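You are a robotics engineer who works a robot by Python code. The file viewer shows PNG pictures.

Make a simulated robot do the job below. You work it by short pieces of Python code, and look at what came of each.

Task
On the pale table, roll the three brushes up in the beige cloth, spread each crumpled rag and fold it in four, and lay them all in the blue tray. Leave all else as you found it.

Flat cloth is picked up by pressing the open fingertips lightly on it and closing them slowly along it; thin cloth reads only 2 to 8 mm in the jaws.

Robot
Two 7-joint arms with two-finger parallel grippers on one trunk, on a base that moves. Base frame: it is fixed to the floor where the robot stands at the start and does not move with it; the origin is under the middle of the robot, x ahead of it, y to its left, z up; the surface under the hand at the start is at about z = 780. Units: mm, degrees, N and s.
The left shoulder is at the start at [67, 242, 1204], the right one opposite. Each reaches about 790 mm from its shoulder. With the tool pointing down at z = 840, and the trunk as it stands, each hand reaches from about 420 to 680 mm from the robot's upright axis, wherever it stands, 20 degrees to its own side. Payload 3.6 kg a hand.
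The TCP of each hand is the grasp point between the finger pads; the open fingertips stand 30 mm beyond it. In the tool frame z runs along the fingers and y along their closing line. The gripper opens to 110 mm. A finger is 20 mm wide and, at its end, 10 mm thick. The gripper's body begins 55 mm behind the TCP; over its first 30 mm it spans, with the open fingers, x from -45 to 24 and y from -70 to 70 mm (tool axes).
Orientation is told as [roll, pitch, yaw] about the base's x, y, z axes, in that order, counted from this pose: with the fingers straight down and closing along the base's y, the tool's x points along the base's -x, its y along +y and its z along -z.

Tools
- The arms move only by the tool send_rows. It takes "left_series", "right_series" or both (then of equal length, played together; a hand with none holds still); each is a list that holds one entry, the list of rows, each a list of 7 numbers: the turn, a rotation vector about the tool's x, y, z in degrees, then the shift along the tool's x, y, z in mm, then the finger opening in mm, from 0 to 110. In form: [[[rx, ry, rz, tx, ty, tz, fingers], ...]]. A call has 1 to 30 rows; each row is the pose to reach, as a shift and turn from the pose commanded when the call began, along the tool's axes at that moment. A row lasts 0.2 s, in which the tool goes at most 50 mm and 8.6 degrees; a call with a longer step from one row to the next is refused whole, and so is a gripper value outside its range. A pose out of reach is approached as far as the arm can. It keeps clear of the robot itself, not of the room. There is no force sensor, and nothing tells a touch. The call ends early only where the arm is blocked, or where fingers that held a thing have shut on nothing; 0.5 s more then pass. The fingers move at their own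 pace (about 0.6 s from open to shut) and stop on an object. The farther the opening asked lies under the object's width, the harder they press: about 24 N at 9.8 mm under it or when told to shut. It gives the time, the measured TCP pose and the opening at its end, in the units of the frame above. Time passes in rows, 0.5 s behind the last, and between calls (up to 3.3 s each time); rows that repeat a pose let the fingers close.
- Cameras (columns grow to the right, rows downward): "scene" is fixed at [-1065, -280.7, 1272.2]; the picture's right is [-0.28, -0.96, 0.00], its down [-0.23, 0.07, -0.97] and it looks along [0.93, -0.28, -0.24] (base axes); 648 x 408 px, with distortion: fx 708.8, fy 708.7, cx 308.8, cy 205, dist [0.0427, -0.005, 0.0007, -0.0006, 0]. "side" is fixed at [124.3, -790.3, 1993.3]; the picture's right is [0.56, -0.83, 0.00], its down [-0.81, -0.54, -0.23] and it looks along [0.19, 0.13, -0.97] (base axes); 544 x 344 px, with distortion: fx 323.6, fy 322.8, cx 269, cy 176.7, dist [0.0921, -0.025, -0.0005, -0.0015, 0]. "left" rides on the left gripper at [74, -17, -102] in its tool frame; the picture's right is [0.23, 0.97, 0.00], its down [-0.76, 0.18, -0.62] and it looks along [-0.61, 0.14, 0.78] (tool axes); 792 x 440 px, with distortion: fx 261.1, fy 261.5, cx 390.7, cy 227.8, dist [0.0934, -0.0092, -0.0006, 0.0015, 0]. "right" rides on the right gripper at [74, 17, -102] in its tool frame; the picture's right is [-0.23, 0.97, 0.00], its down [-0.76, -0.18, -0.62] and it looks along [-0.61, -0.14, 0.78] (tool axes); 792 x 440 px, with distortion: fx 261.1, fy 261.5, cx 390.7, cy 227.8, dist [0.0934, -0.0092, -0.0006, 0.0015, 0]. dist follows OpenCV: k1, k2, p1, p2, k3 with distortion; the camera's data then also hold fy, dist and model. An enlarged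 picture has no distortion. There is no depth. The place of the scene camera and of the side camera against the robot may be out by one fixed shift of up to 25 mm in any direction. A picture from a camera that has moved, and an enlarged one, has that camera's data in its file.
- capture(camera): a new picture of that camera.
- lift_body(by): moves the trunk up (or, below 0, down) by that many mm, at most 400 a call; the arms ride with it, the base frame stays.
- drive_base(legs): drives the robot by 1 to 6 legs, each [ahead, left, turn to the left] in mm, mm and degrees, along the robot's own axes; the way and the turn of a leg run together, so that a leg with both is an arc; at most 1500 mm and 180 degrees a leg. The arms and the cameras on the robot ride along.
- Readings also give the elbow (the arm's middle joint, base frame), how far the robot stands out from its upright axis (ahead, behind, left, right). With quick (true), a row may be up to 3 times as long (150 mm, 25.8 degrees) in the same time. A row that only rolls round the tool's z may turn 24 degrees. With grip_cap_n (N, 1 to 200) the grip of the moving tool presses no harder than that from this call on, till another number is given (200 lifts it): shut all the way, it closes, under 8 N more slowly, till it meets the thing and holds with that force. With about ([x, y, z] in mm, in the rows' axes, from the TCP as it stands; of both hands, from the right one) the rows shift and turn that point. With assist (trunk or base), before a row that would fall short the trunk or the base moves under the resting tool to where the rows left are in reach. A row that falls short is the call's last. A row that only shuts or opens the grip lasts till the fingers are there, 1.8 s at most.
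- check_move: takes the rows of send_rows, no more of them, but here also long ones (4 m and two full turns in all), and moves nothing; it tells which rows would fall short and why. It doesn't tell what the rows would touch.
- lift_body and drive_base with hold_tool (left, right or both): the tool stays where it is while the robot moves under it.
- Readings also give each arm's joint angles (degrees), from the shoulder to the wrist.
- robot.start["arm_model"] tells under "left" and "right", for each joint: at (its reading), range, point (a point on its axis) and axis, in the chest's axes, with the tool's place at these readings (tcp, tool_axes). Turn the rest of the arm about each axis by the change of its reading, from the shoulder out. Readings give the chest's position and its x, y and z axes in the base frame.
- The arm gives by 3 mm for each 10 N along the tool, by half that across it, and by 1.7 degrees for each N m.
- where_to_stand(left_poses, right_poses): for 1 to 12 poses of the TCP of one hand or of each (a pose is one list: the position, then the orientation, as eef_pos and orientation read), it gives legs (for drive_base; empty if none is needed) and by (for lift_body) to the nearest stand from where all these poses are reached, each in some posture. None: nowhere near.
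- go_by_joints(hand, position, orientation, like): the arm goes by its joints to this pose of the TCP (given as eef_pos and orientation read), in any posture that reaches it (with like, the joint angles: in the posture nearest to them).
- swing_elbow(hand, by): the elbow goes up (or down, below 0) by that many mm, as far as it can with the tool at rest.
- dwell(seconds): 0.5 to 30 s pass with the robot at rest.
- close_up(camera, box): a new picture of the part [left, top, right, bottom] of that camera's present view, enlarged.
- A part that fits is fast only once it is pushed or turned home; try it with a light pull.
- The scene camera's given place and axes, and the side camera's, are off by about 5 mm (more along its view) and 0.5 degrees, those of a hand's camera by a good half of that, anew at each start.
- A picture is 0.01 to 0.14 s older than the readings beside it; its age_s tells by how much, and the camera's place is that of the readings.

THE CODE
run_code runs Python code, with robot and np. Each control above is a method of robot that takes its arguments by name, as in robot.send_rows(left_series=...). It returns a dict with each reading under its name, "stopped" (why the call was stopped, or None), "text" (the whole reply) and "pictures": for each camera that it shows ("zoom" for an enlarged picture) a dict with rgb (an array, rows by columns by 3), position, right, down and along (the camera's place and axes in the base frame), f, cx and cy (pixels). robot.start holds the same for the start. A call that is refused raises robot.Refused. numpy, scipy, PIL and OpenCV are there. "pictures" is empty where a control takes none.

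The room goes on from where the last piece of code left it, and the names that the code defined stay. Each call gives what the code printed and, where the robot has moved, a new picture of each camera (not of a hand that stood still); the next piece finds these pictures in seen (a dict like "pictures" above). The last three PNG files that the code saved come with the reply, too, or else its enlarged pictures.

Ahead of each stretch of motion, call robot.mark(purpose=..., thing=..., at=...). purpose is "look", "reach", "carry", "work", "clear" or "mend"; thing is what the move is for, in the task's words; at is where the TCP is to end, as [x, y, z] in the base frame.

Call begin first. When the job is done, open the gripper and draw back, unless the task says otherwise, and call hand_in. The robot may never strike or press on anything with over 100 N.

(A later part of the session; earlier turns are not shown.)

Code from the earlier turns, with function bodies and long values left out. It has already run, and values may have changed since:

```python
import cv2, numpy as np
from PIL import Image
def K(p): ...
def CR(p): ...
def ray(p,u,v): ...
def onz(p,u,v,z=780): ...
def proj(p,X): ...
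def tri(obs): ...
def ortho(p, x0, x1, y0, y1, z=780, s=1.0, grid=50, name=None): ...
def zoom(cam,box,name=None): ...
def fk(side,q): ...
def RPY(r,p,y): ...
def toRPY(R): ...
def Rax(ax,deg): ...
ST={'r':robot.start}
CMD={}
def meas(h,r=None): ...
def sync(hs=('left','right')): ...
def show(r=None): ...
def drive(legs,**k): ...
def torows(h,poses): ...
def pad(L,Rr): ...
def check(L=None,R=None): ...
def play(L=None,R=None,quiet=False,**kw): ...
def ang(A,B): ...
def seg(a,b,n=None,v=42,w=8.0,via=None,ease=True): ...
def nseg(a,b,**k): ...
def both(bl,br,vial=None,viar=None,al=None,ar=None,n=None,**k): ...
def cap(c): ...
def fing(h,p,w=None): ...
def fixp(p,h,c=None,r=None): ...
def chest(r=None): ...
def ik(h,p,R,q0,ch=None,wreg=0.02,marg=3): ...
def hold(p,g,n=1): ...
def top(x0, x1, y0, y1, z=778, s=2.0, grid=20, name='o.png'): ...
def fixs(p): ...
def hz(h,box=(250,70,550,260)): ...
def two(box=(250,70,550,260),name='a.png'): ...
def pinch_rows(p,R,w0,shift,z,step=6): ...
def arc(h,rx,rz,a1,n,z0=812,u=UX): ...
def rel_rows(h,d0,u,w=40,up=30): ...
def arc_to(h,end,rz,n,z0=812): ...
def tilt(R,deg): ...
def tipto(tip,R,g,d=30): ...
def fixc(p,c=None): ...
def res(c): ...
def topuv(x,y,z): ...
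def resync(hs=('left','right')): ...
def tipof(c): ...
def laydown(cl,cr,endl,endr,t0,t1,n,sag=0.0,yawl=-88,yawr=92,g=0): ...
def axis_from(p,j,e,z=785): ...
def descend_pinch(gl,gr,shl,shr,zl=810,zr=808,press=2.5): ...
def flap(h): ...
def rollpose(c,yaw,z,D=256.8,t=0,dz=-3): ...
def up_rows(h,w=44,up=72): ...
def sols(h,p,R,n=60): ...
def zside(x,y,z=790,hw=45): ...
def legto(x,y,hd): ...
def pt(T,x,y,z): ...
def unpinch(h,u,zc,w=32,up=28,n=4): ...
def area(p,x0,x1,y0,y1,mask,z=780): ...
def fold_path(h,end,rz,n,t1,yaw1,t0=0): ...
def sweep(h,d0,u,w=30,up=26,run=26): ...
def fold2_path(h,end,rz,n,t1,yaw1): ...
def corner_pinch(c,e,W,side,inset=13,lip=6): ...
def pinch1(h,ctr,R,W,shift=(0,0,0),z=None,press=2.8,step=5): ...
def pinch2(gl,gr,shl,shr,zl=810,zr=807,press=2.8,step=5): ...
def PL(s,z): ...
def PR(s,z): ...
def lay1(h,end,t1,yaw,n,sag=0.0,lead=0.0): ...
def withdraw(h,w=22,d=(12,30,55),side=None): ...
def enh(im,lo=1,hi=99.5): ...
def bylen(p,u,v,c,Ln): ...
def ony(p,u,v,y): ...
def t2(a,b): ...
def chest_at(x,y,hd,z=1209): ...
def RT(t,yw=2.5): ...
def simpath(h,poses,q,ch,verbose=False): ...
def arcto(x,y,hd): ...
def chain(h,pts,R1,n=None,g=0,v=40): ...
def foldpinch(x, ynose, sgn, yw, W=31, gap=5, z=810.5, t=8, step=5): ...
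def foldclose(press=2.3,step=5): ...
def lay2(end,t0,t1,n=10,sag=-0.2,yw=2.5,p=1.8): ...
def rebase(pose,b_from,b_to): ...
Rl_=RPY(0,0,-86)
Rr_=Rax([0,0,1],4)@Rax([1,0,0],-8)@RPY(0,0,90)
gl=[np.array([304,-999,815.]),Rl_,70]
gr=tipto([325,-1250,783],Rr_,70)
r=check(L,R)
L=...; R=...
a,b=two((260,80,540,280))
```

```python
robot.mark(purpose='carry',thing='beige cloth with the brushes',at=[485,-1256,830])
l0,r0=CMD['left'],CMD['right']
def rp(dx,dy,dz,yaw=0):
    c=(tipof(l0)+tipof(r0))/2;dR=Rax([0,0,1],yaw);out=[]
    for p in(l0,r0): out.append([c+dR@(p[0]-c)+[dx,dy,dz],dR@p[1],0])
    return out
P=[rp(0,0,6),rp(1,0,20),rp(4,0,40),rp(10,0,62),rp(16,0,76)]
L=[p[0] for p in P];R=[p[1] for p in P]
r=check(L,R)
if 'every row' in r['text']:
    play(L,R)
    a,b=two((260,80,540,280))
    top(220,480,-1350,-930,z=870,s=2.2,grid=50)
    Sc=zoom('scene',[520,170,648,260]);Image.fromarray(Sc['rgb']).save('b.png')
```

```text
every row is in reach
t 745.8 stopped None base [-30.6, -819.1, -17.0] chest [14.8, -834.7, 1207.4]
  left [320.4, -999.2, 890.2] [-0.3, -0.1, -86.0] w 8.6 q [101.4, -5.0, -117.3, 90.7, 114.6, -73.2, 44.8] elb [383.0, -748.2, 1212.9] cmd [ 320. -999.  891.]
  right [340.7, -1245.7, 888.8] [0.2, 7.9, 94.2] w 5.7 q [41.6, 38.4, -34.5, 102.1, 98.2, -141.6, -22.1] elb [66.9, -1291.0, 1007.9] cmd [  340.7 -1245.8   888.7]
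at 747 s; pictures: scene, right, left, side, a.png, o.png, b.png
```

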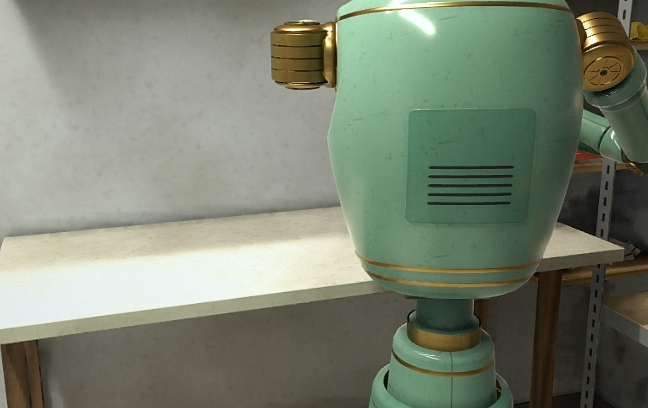

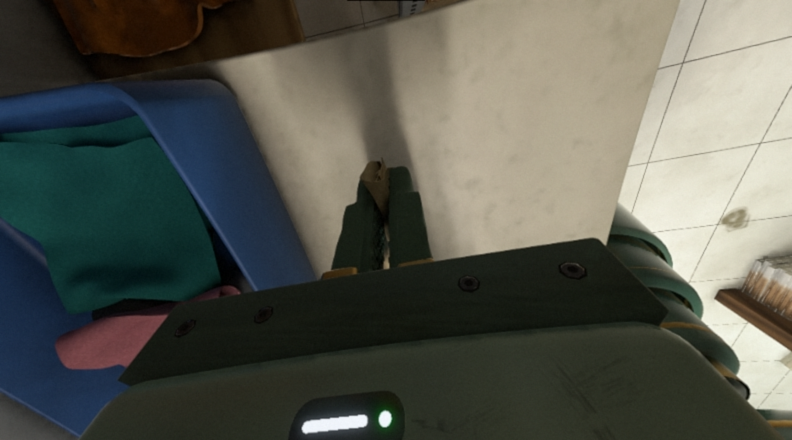

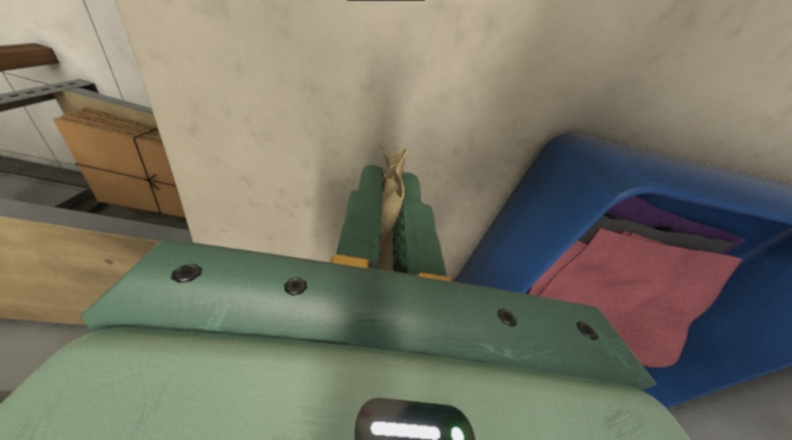

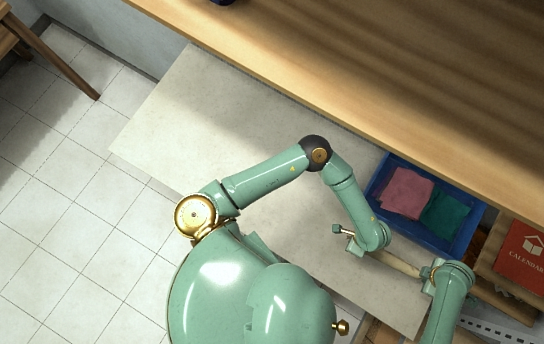

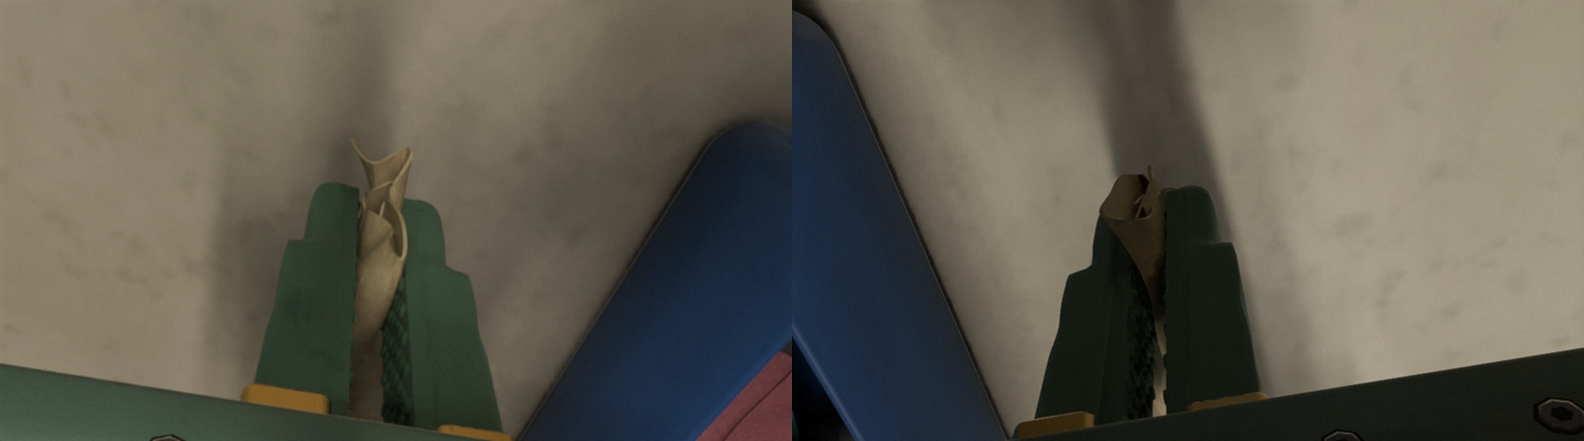

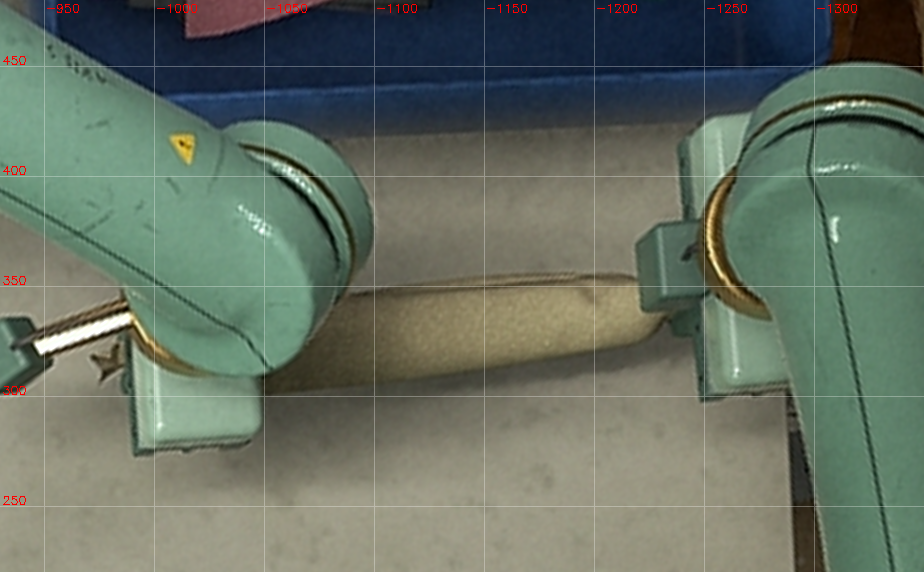

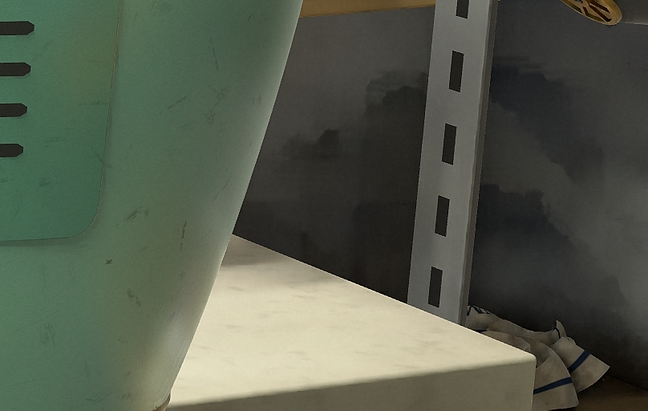

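```python
P=[rp(24,-1,90,-.2),rp(42,-3,112,-.5),rp(68,-6,126,-1),rp(98,-9,130,-1.4),rp(128,-12,128,-1.9),rp(153,-14,118,-2.2),rp(166,-14,100,-2.3),rp(167,-14,86,-2.3)]
L=[p[0] for p in P];R=[p[1] for p in P]
P2=[rp(167,-14,70,-2.3),rp(166,-14,48,-2.3),rp(164,-14,28,-2.3),rp(163,-14,17,-2.3)]
r=check(L+[p[0] for p in P2],R+[p[1] for p in P2])
if 'every row' in r['text']:
    play(L,R)
    a,b=two((200,30,600,290))
    top(400,620,-1350,-930,z=875,s=2.2,grid=50)
```

```text
every row is in reach
t 750.4 stopped None base [-30.6, -819.1, -17.0] chest [14.8, -834.6, 1207.7]
  left [476.0, -1012.6, 900.4] [0.0, 0.1, -88.2] w 8.6 q [93.9, -5.9, -110.4, 53.9, 123.8, -85.3, 12.2] elb [379.1, -752.9, 1176.1] cmd [  476.  -1012.7   901. ]
  right [487.3, -1259.8, 898.8] [0.0, 8.0, 91.5] w 5.7 q [65.8, 18.6, -41.2, 54.9, 78.0, -122.1, -48.0] elb [197.1, -1225.9, 1066.1] cmd [  486.8 -1260.1   898.7]
at 751 s; pictures: scene, right, left, side, a.png, o.png
```

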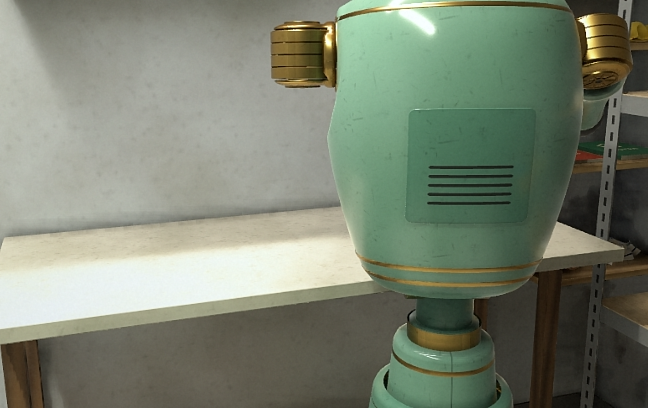

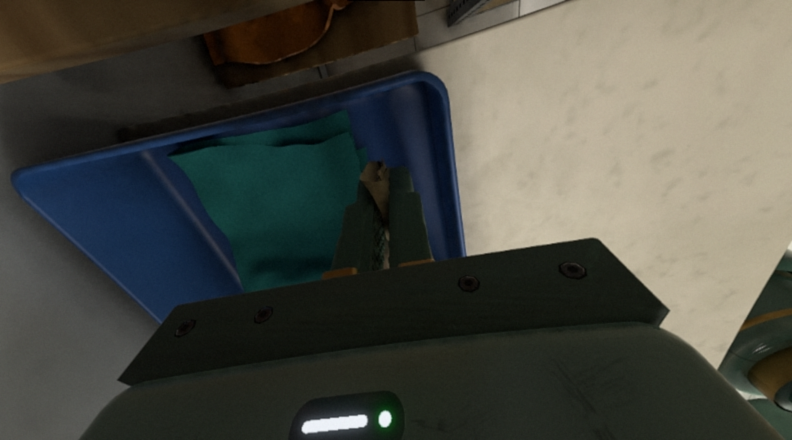

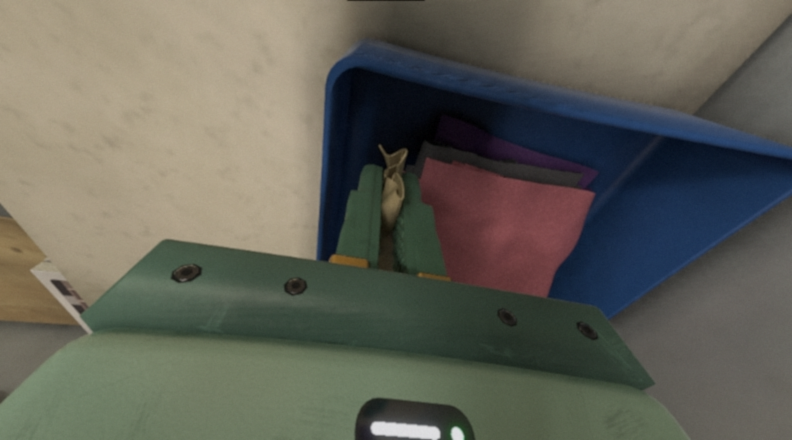

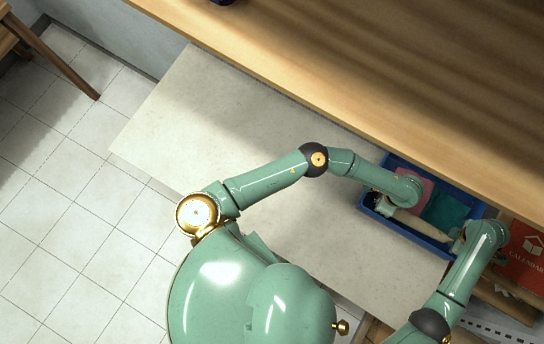

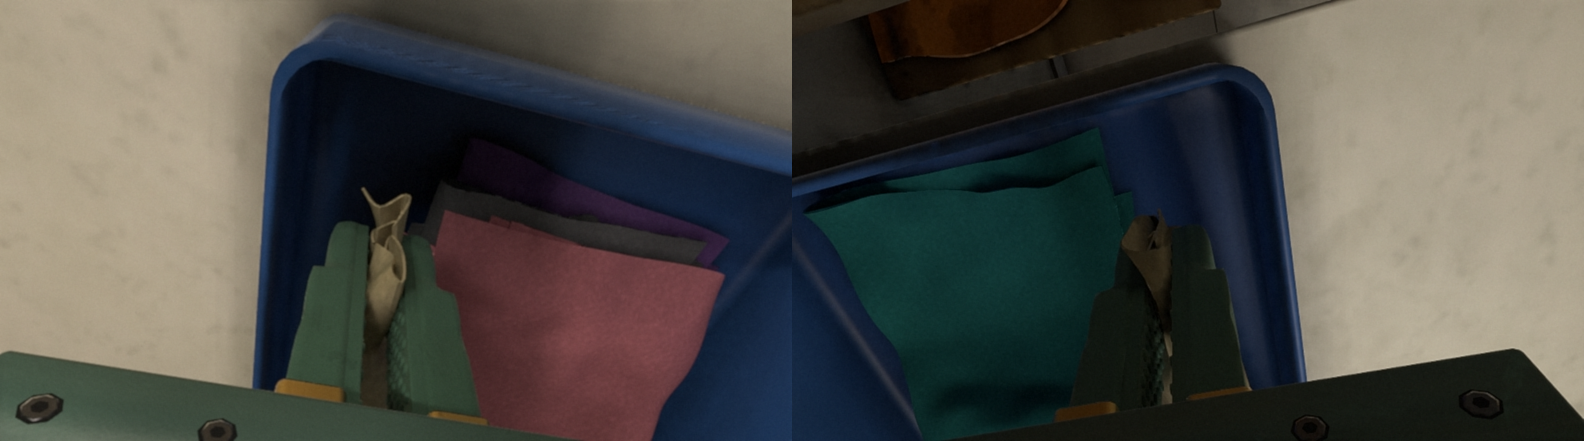

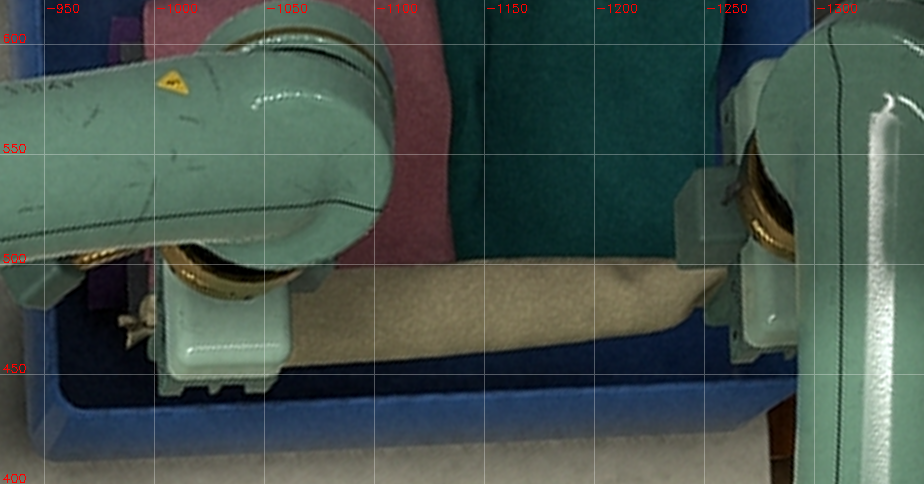

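```python
a,b=ST['zl'],ST['zr']
print('L near wall',[onz(a,*uv,872).round().tolist() for uv in[(283,130),(272,300)]],'L end wall',[onz(a,*uv,872).round().tolist() for uv in[(350,64),(500,100)]])
print('R near wall',[onz(b,*uv,872).round().tolist() for uv in[(470,150),(496,340)]],'R end wall',[onz(b,*uv,872).round().tolist() for uv in[(400,86),(250,124)]])
print('L tail tip',onz(a,364,189,878).round(),'R tip',onz(b,368,212,885).round())
rr=fixp(cap('right'),'right');print('shelf edge',[onz(rr,*uv,889).round().tolist() for uv in[(10,80),(150,45),(300,5)]],[onz(rr,*uv,907).round().tolist() for uv in[(10,80),(150,45),(300,5)]])
for dz in(17,):
    p=rp(158,-14,dz,-2.6)
    for h,x in zip('LR',p):
        c=[x[0]+x[1]@np.array(v) for v in[(24,70,-55),(24,-70,-55),(-45,70,-55),(-45,-70,-55),(110,0,-92),(60,17,-92),(110,37,-92)]]
        print(h,x[0].round(),np.round(c).tolist())
```

```text
L near wall [[443.0, -981.0, 872.0], [446.0, -1036.0, 872.0]] L end wall [[457.0, -961.0, 872.0], [495.0, -959.0, 872.0]]
R near wall [[455.0, -1292.0, 872.0], [453.0, -1228.0, 872.0]] R end wall [[471.0, -1311.0, 872.0], [513.0, -1310.0, 872.0]]
L tail tip [ 467. -988.  878.] R tip [  485. -1284.   885.]
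shelf edge [[616.0, -1337.0, 889.0], [559.0, -1339.0, 889.0], [501.0, -1341.0, 889.0]] [[594.0, -1334.0, 907.0], [546.0, -1336.0, 907.0], [497.0, -1337.0, 907.0]]
L [  468. -1013.   832.] [[537.0, -987.0, 887.0], [397.0, -990.0, 887.0], [539.0, -1056.0, 887.0], [399.0, -1059.0, 887.0], [465.0, -903.0, 924.0], [483.0, -952.0, 924.0], [502.0, -902.0, 924.0]]
R [  477. -1260.   830.] [[408.0, -1278.0, 888.0], [548.0, -1275.0, 888.0], [406.0, -1210.0, 878.0], [546.0, -1206.0, 878.0], [480.0, -1356.0, 936.0], [461.0, -1307.0, 929.0], [443.0, -1357.0, 936.0]]
at 751 s; pictures: none, as the robot has not moved
```

```python
o=np.array(rr['position']);d=ray(rr,14,178);print('rim z from far corner',(o+d*(692-o[0])/d[0]).round())
Rl2=tilt(RPY(0,0,-88.2),7);Rr2=tilt(Rax([0,0,1],1.6)@Rax([1,0,0],-6.5)@RPY(0,0,90),10)
gl=tipto([469,-1013,796],Rl2,0);gr=tipto([478,-1264.2,794],Rr2,0)
L,R=both(gl,gr,v=16)
print(len(L),[np.linalg.norm(tipof(x)-tipof(y)).round(1) for x,y in zip([CMD['left']]+L,[CMD['right']]+R)])
for h,x in zip('LR',(gl,gr)):
    print(h,np.round([x[0]+x[1]@np.array(v) for v in[(24,70,-55),(24,-70,-55),(-45,70,-55),(-45,-70,-55),(110,0,-92),(60,17,-92)]]).tolist())
r=check(L,R)
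if 'every row' in r['text']:
    play(L,R)
    a,b=two((230,60,570,290))
    top(400,620,-1350,-930,z=800,s=2.2,grid=50)
```

```text
rim z from far corner [  692. -1301.   861.]
6 [np.float64(251.9), np.float64(251.8), np.float64(251.7), np.float64(251.6), np.float64(251.5), np.float64(251.4), np.float64(251.4)]
L [[548.0, -987.0, 872.0], [409.0, -991.0, 889.0], [550.0, -1055.0, 872.0], [411.0, -1060.0, 889.0], [480.0, -903.0, 917.0], [499.0, -952.0, 915.0]]
R [[425.0, -1280.0, 892.0], [562.0, -1276.0, 868.0], [421.0, -1211.0, 884.0], [559.0, -1208.0, 860.0], [504.0, -1359.0, 926.0], [485.0, -1310.0, 923.0]]
right hand would fall short: row 6 (row 6: the arm is stretched; short by 6.0 mm and 1.0 degrees; the last pose is in reach with the trunk moved by -100.0 mm; with assist the robot looks for a place from which the rows are in reach)
at 751 s; pictures: scene, side
```

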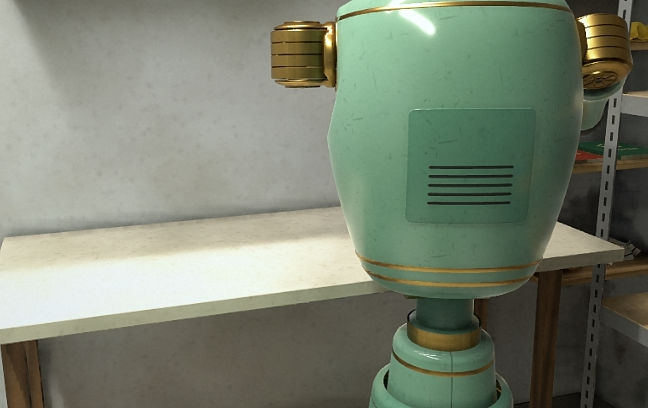

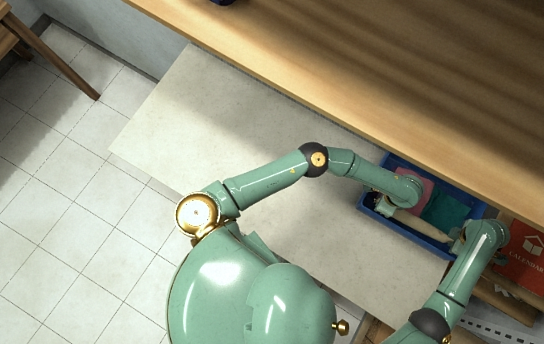

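```python
Rl2=tilt(RPY(0,0,-88.2),3);Rr2=tilt(Rax([0,0,1],1.6)@Rax([1,0,0],-7)@RPY(0,0,90),3)
gl=tipto([469,-1013,796],Rl2,0);gr=tipto([478,-1264.2,794],Rr2,0)
L,R=both(gl,gr,v=16)
r=check(L+[[gl[0]+[10,0,2],Rl2,28]],R+[[gr[0]+[10,0,2],Rr2,28]])
if 'every row' in r['text']:
    play(L,R)
    a,b=two((230,60,570,290))
    top(400,620,-1350,-930,z=800,s=2.2,grid=50)
```

```text
every row is in reach
t 753.3 stopped None base [-30.6, -819.1, -17.0] chest [14.8, -834.6, 1207.8]
  left [470.5, -1012.5, 825.3] [-3.0, 0.1, -88.2] w 8.6 q [83.6, -10.9, -111.8, 39.6, 122.2, -81.1, 2.5] elb [356.0, -773.9, 1123.1] cmd [  470.6 -1013.    826. ]
  right [479.5, -1260.2, 824.0] [2.7, 7.0, 92.0] w 5.7 q [64.0, 14.9, -44.1, 41.5, 70.1, -107.2, -59.4] elb [202.1, -1206.0, 1054.3] cmd [  479.5 -1260.5   823.7]
at 754 s; pictures: scene, right, left, side, a.png, o.png
```

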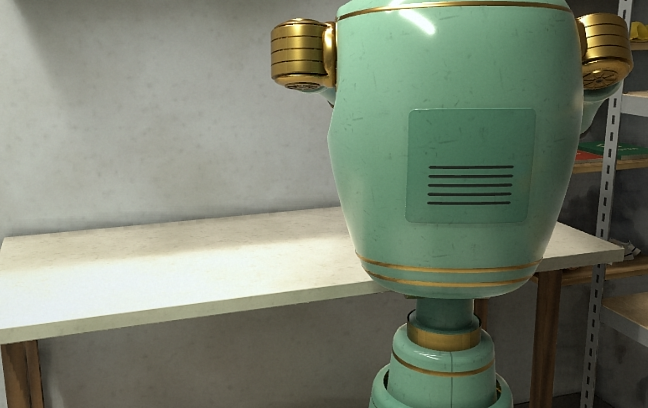

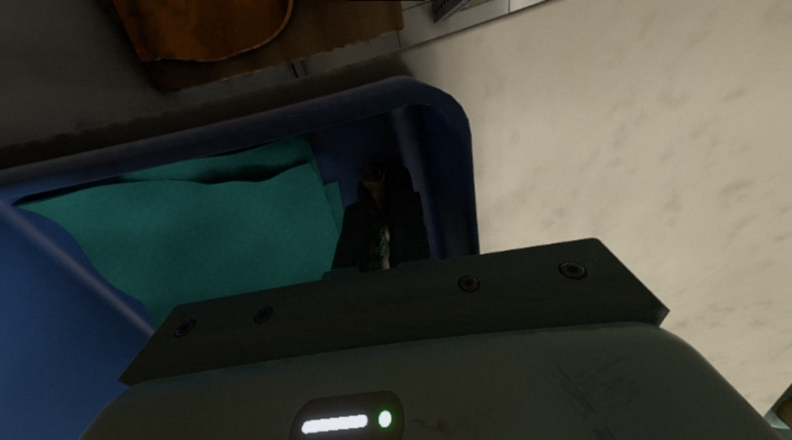

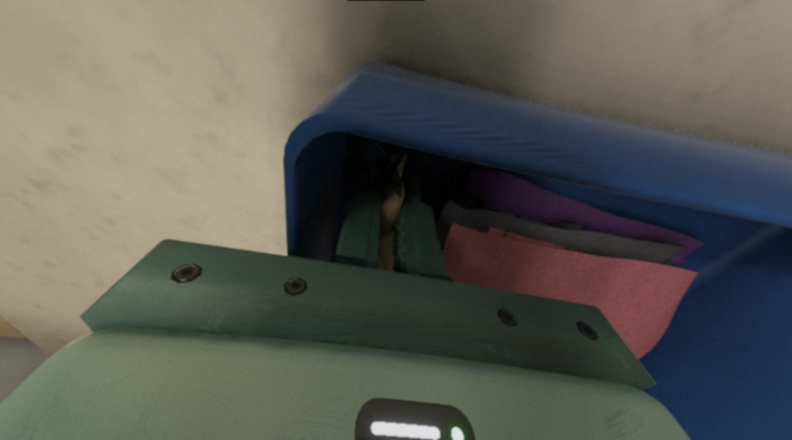

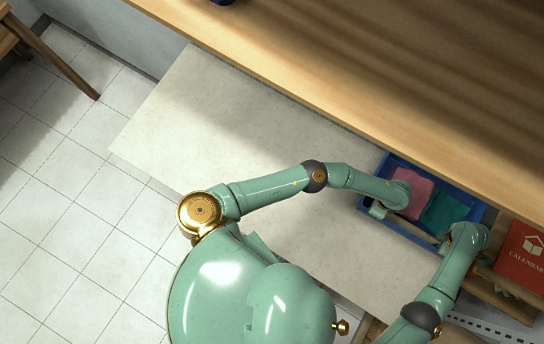

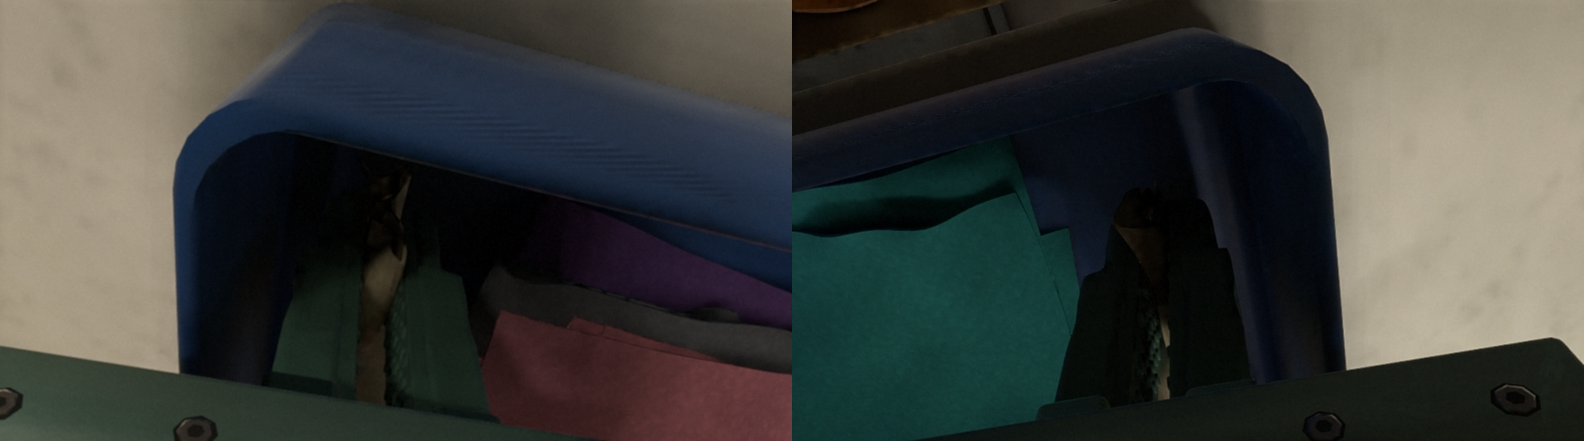

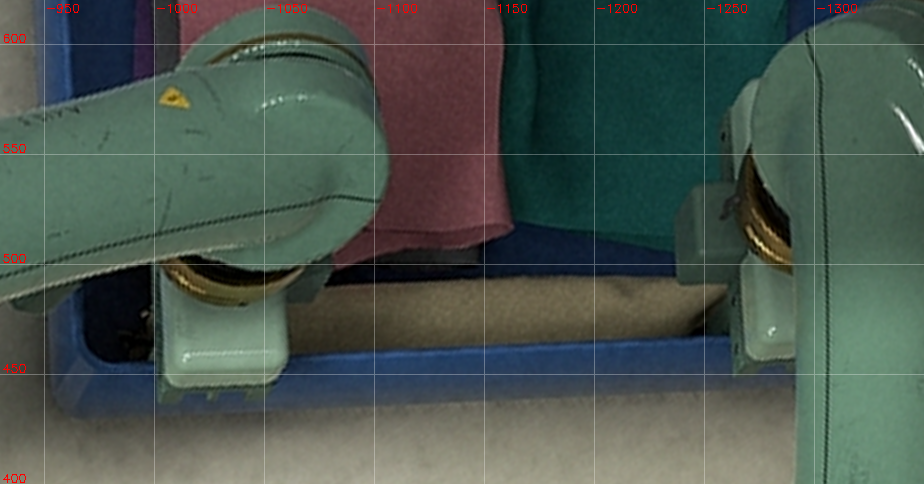

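```python
robot.mark(purpose='clear',thing='beige cloth with the brushes',at=[478,-1255,945])
def rel(g):
    p,R_,_=g
    return [[p+[0,0,-3],R_,0],[p+[2,0,-3],R_,16],[p+[6,0,-3],R_,26],[p+[7,0,1],R_,29],[p+[7,0,16],R_,29],[p+[7,0,45],R_,29],[p+[6,0,82],R_,29],[p+[0,0,115],R_,40]]
L,R=rel(gl),rel(gr)
r=check(L,R)
if 'every row' in r['text']:
    play(L,R,grip_cap_n=200)
    a,b=two((200,30,600,290))
    im=ortho(top(400,700,-1350,-930,z=800,s=2.2,grid=50),400,700,-1350,-930,z=800,s=2.2,grid=50)
    Image.fromarray(np.clip(im*1.4,0,255).astype(np.uint8)).save('o.png')
```

```text
every row is in reach
t 756.2 stopped None base [-30.6, -819.1, -17.0] chest [14.7, -834.5, 1207.7]
  left [470.4, -1012.7, 940.0] [-2.9, 0.1, -88.2] w 39.7 q [97.8, -4.7, -108.2, 55.8, 130.6, -90.5, 13.7] elb [383.2, -747.8, 1198.1] cmd [  470.6 -1013.    941. ]
  right [479.6, -1259.8, 939.6] [2.7, 7.0, 92.0] w 40.0 q [68.0, 18.3, -37.5, 57.3, 86.6, -136.7, -39.9] elb [202.9, -1228.1, 1077.1] cmd [  479.5 -1260.5   938.7]
at 756 s; pictures: scene, right, left, side, a.png, o.png
```

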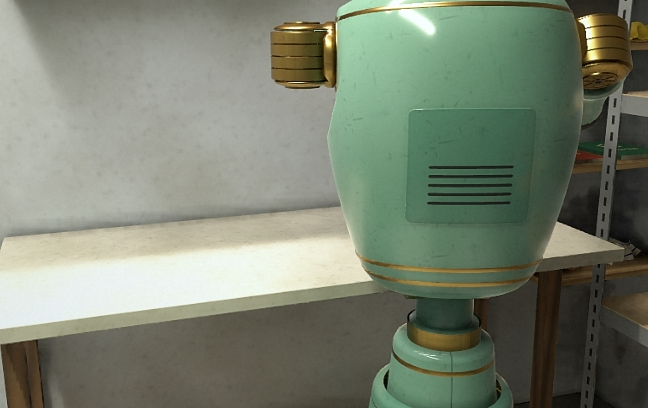

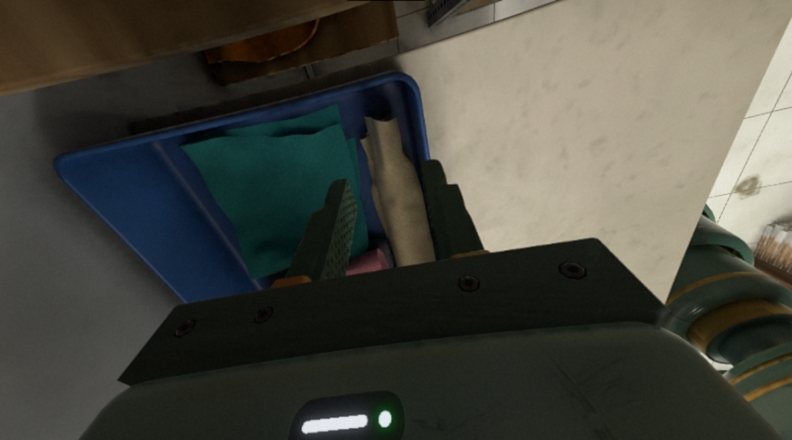

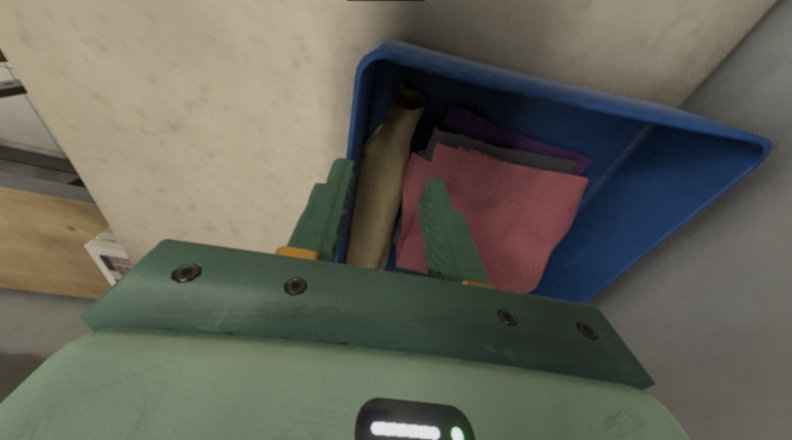

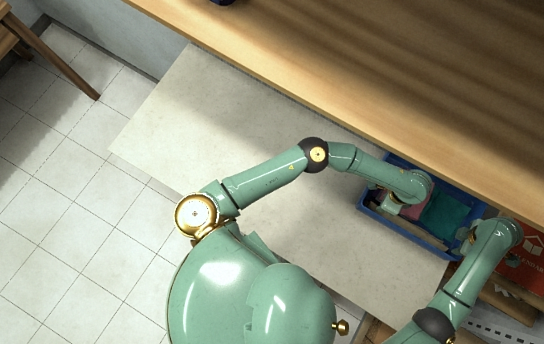

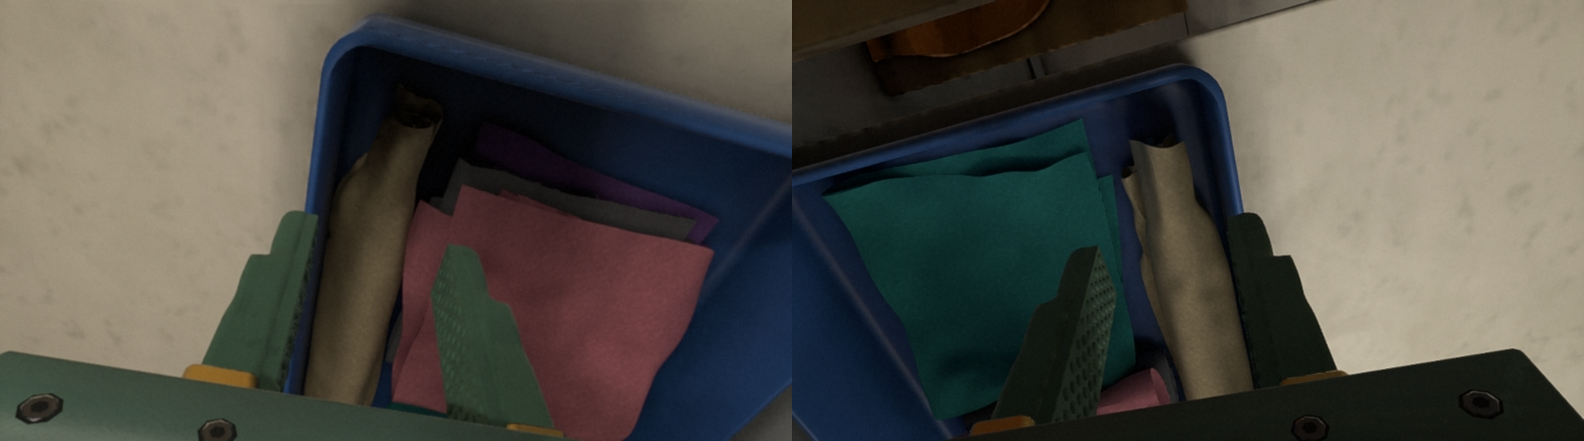

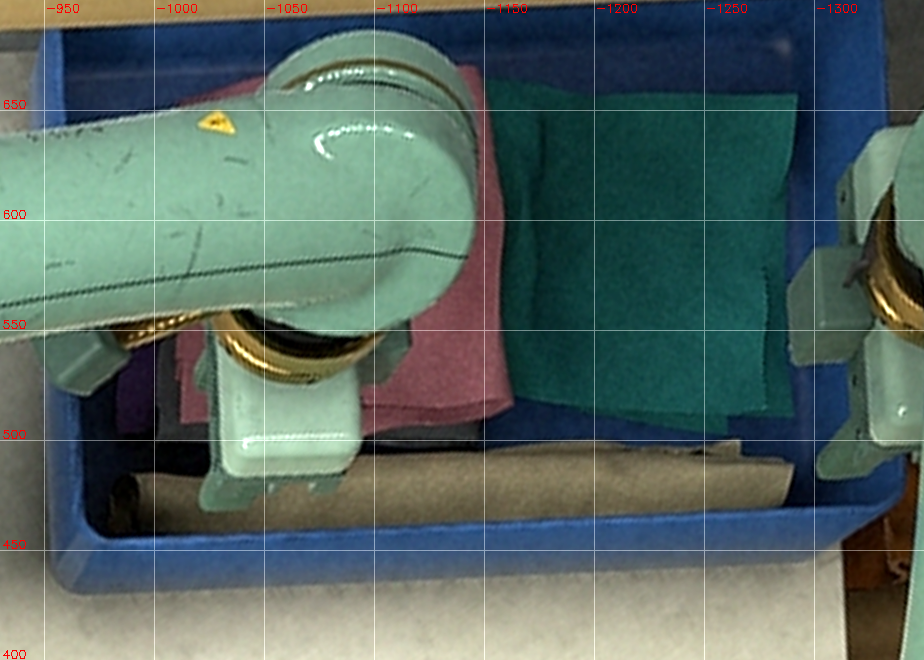

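```python
def br(im,g=0.55): return (255*np.clip(im/255.*1.3,0,1)**g).astype(np.uint8)
a=hz('left',(320,60,470,270));b=hz('right',(330,90,460,270))
Image.fromarray(np.vstack([br(a['rgb']),br(b['rgb'])])).save('a.png')
a=hz('left',(380,80,620,300));Image.fromarray(br(a['rgb'],0.7)).save('b.png')
```

```text
at 756 s; pictures: a.png, b.png
```

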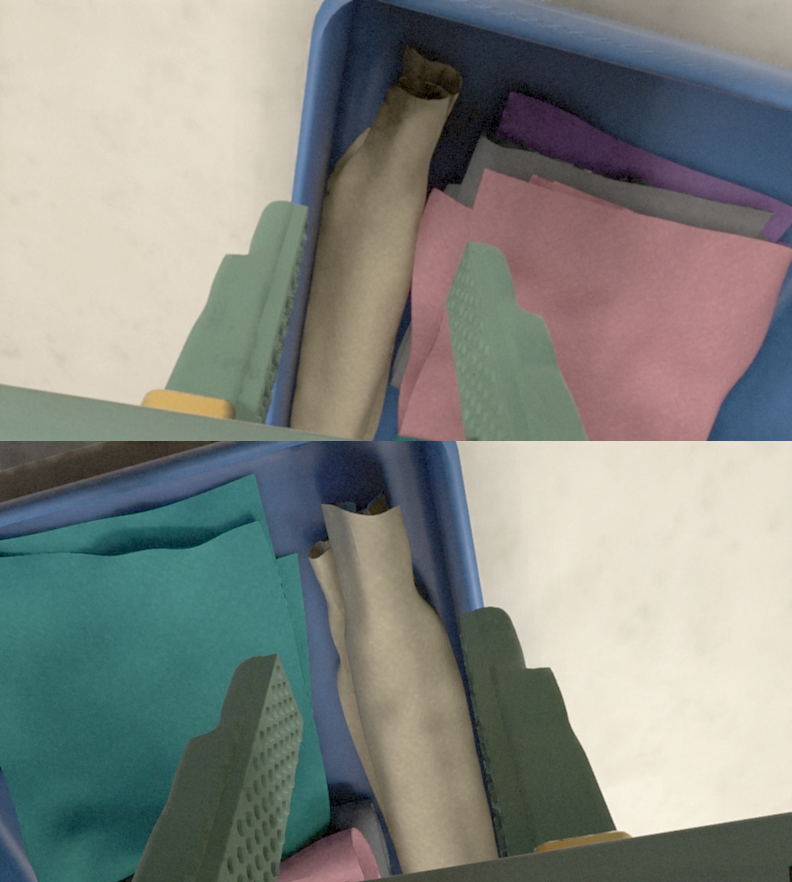

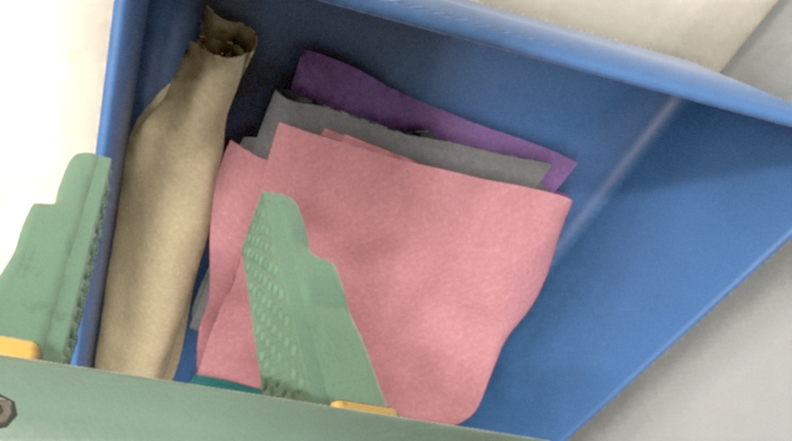

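```python
gl=[CMD['left'][0]+[-60,40,30],RPY(0,0,-90),100];gr=[CMD['right'][0]+[-60,45,30],CMD['right'][1],100]
L,R=both(gl,gr,n=4)
r=check(L,R)
if 'every row' in r['text']:
    robot.mark(purpose='clear',thing='blue tray',at=[240,-1130,969])
    play(L,R,quiet=True)
    drive([arcto(-210,-735,-17)])
    im=ortho(top(400,700,-1350,-930,z=805,s=2.4,grid=50),400,700,-1350,-930,z=805,s=2.4,grid=50)
    Image.fromarray(np.clip(im*1.4,0,255).astype(np.uint8)).save('o.png')
```

```text
every row is in reach
t 759.5 stopped None base [-204.8, -739.7, -16.7] chest [-161.2, -752.4, 1207.5]
  left [235.1, -889.3, 969.8] [0.0, -0.1, -89.7] w 100.2 q [106.8, 5.5, -110.2, 86.3, 125.6, -84.9, 28.8] elb [223.9, -612.2, 1246.1] cmd [ 235.1 -889.3  969.8]
  right [244.6, -1131.5, 968.6] [3.1, 7.0, 92.3] w 100.2 q [71.8, 33.7, -58.4, 85.1, 115.8, -140.6, -13.1] elb [-13.1, -1207.9, 1100.8] cmd [  244.6 -1131.5   968.6]
at 759 s; pictures: scene, right, left, side, o.png
```

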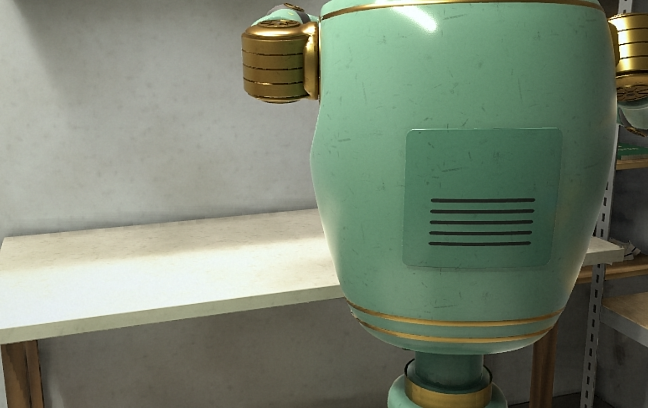

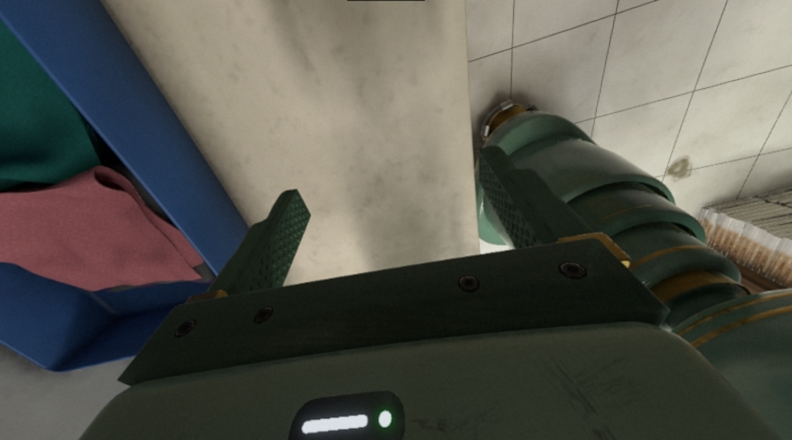

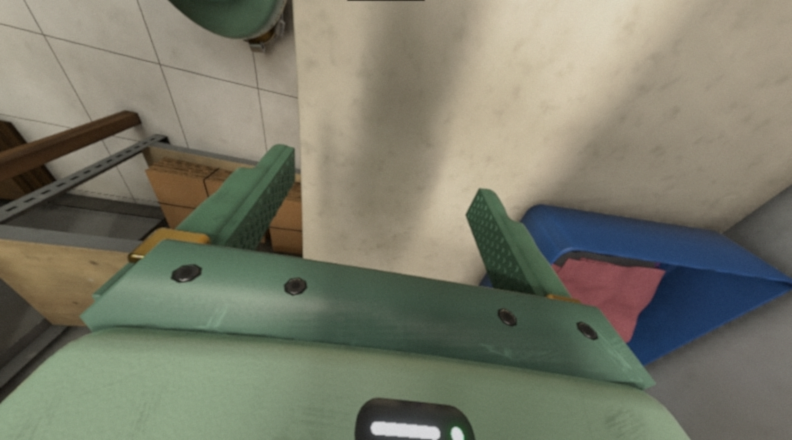

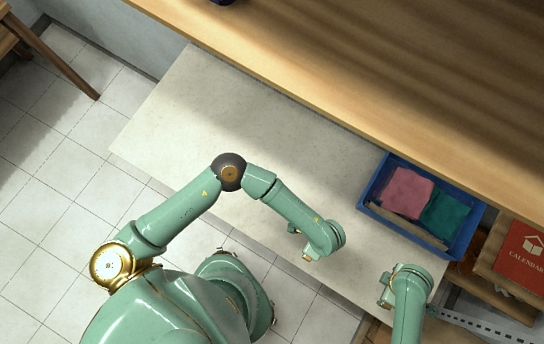

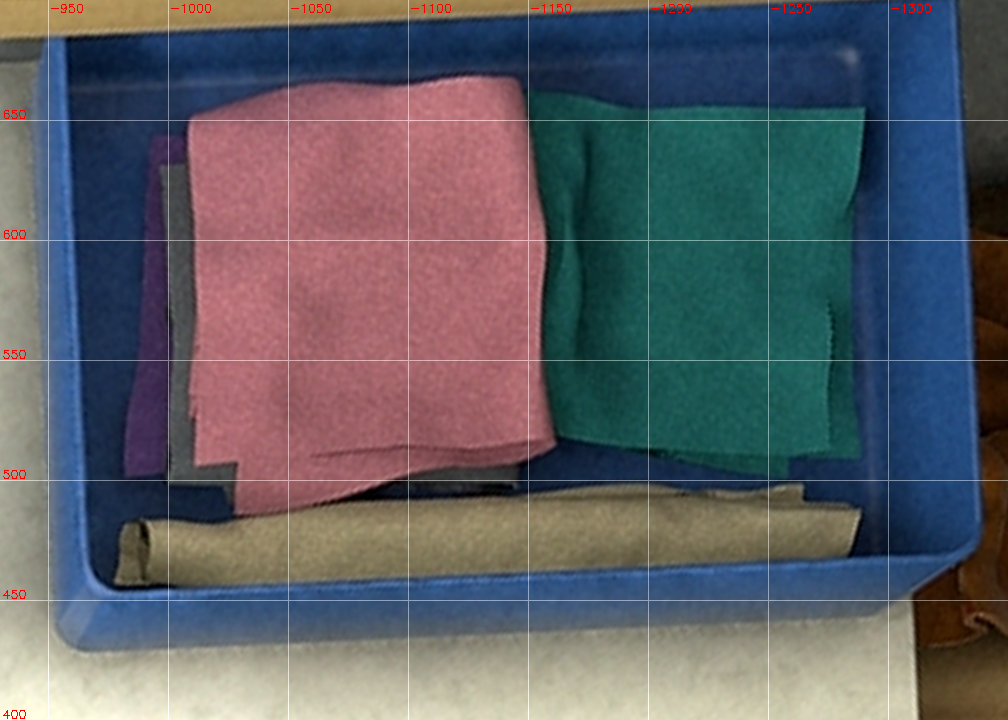

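```python
s0=robot.start['pictures'];a=cap('side');b=cap('scene')
Image.fromarray(np.vstack([s0['side']['rgb'],a['rgb']])).resize((1088,1376),Image.LANCZOS).save('a.png')
Image.fromarray(np.vstack([s0['scene']['rgb'],b['rgb']])).save('b.png')
```

```text
at 759 s; pictures: a.png, b.png
```

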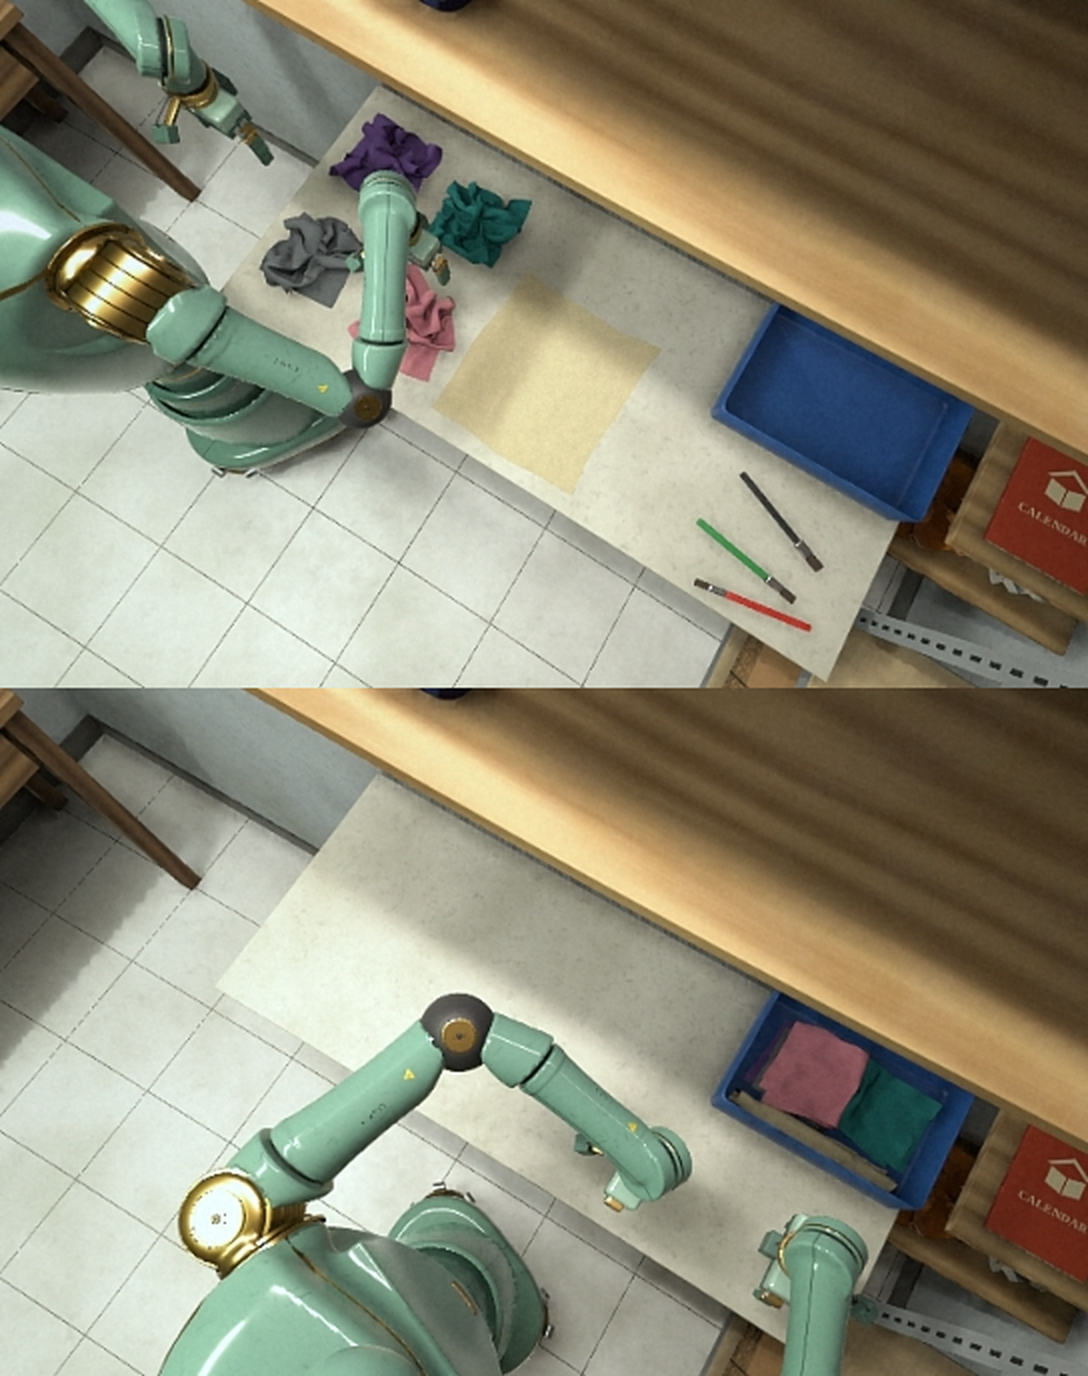

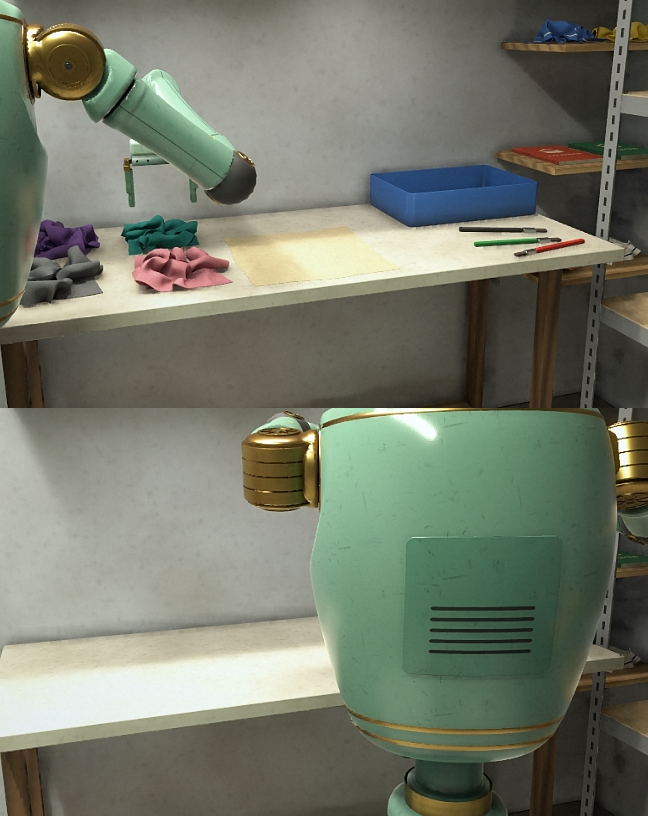

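Request:
hand_in()

```text
Handed in.
```

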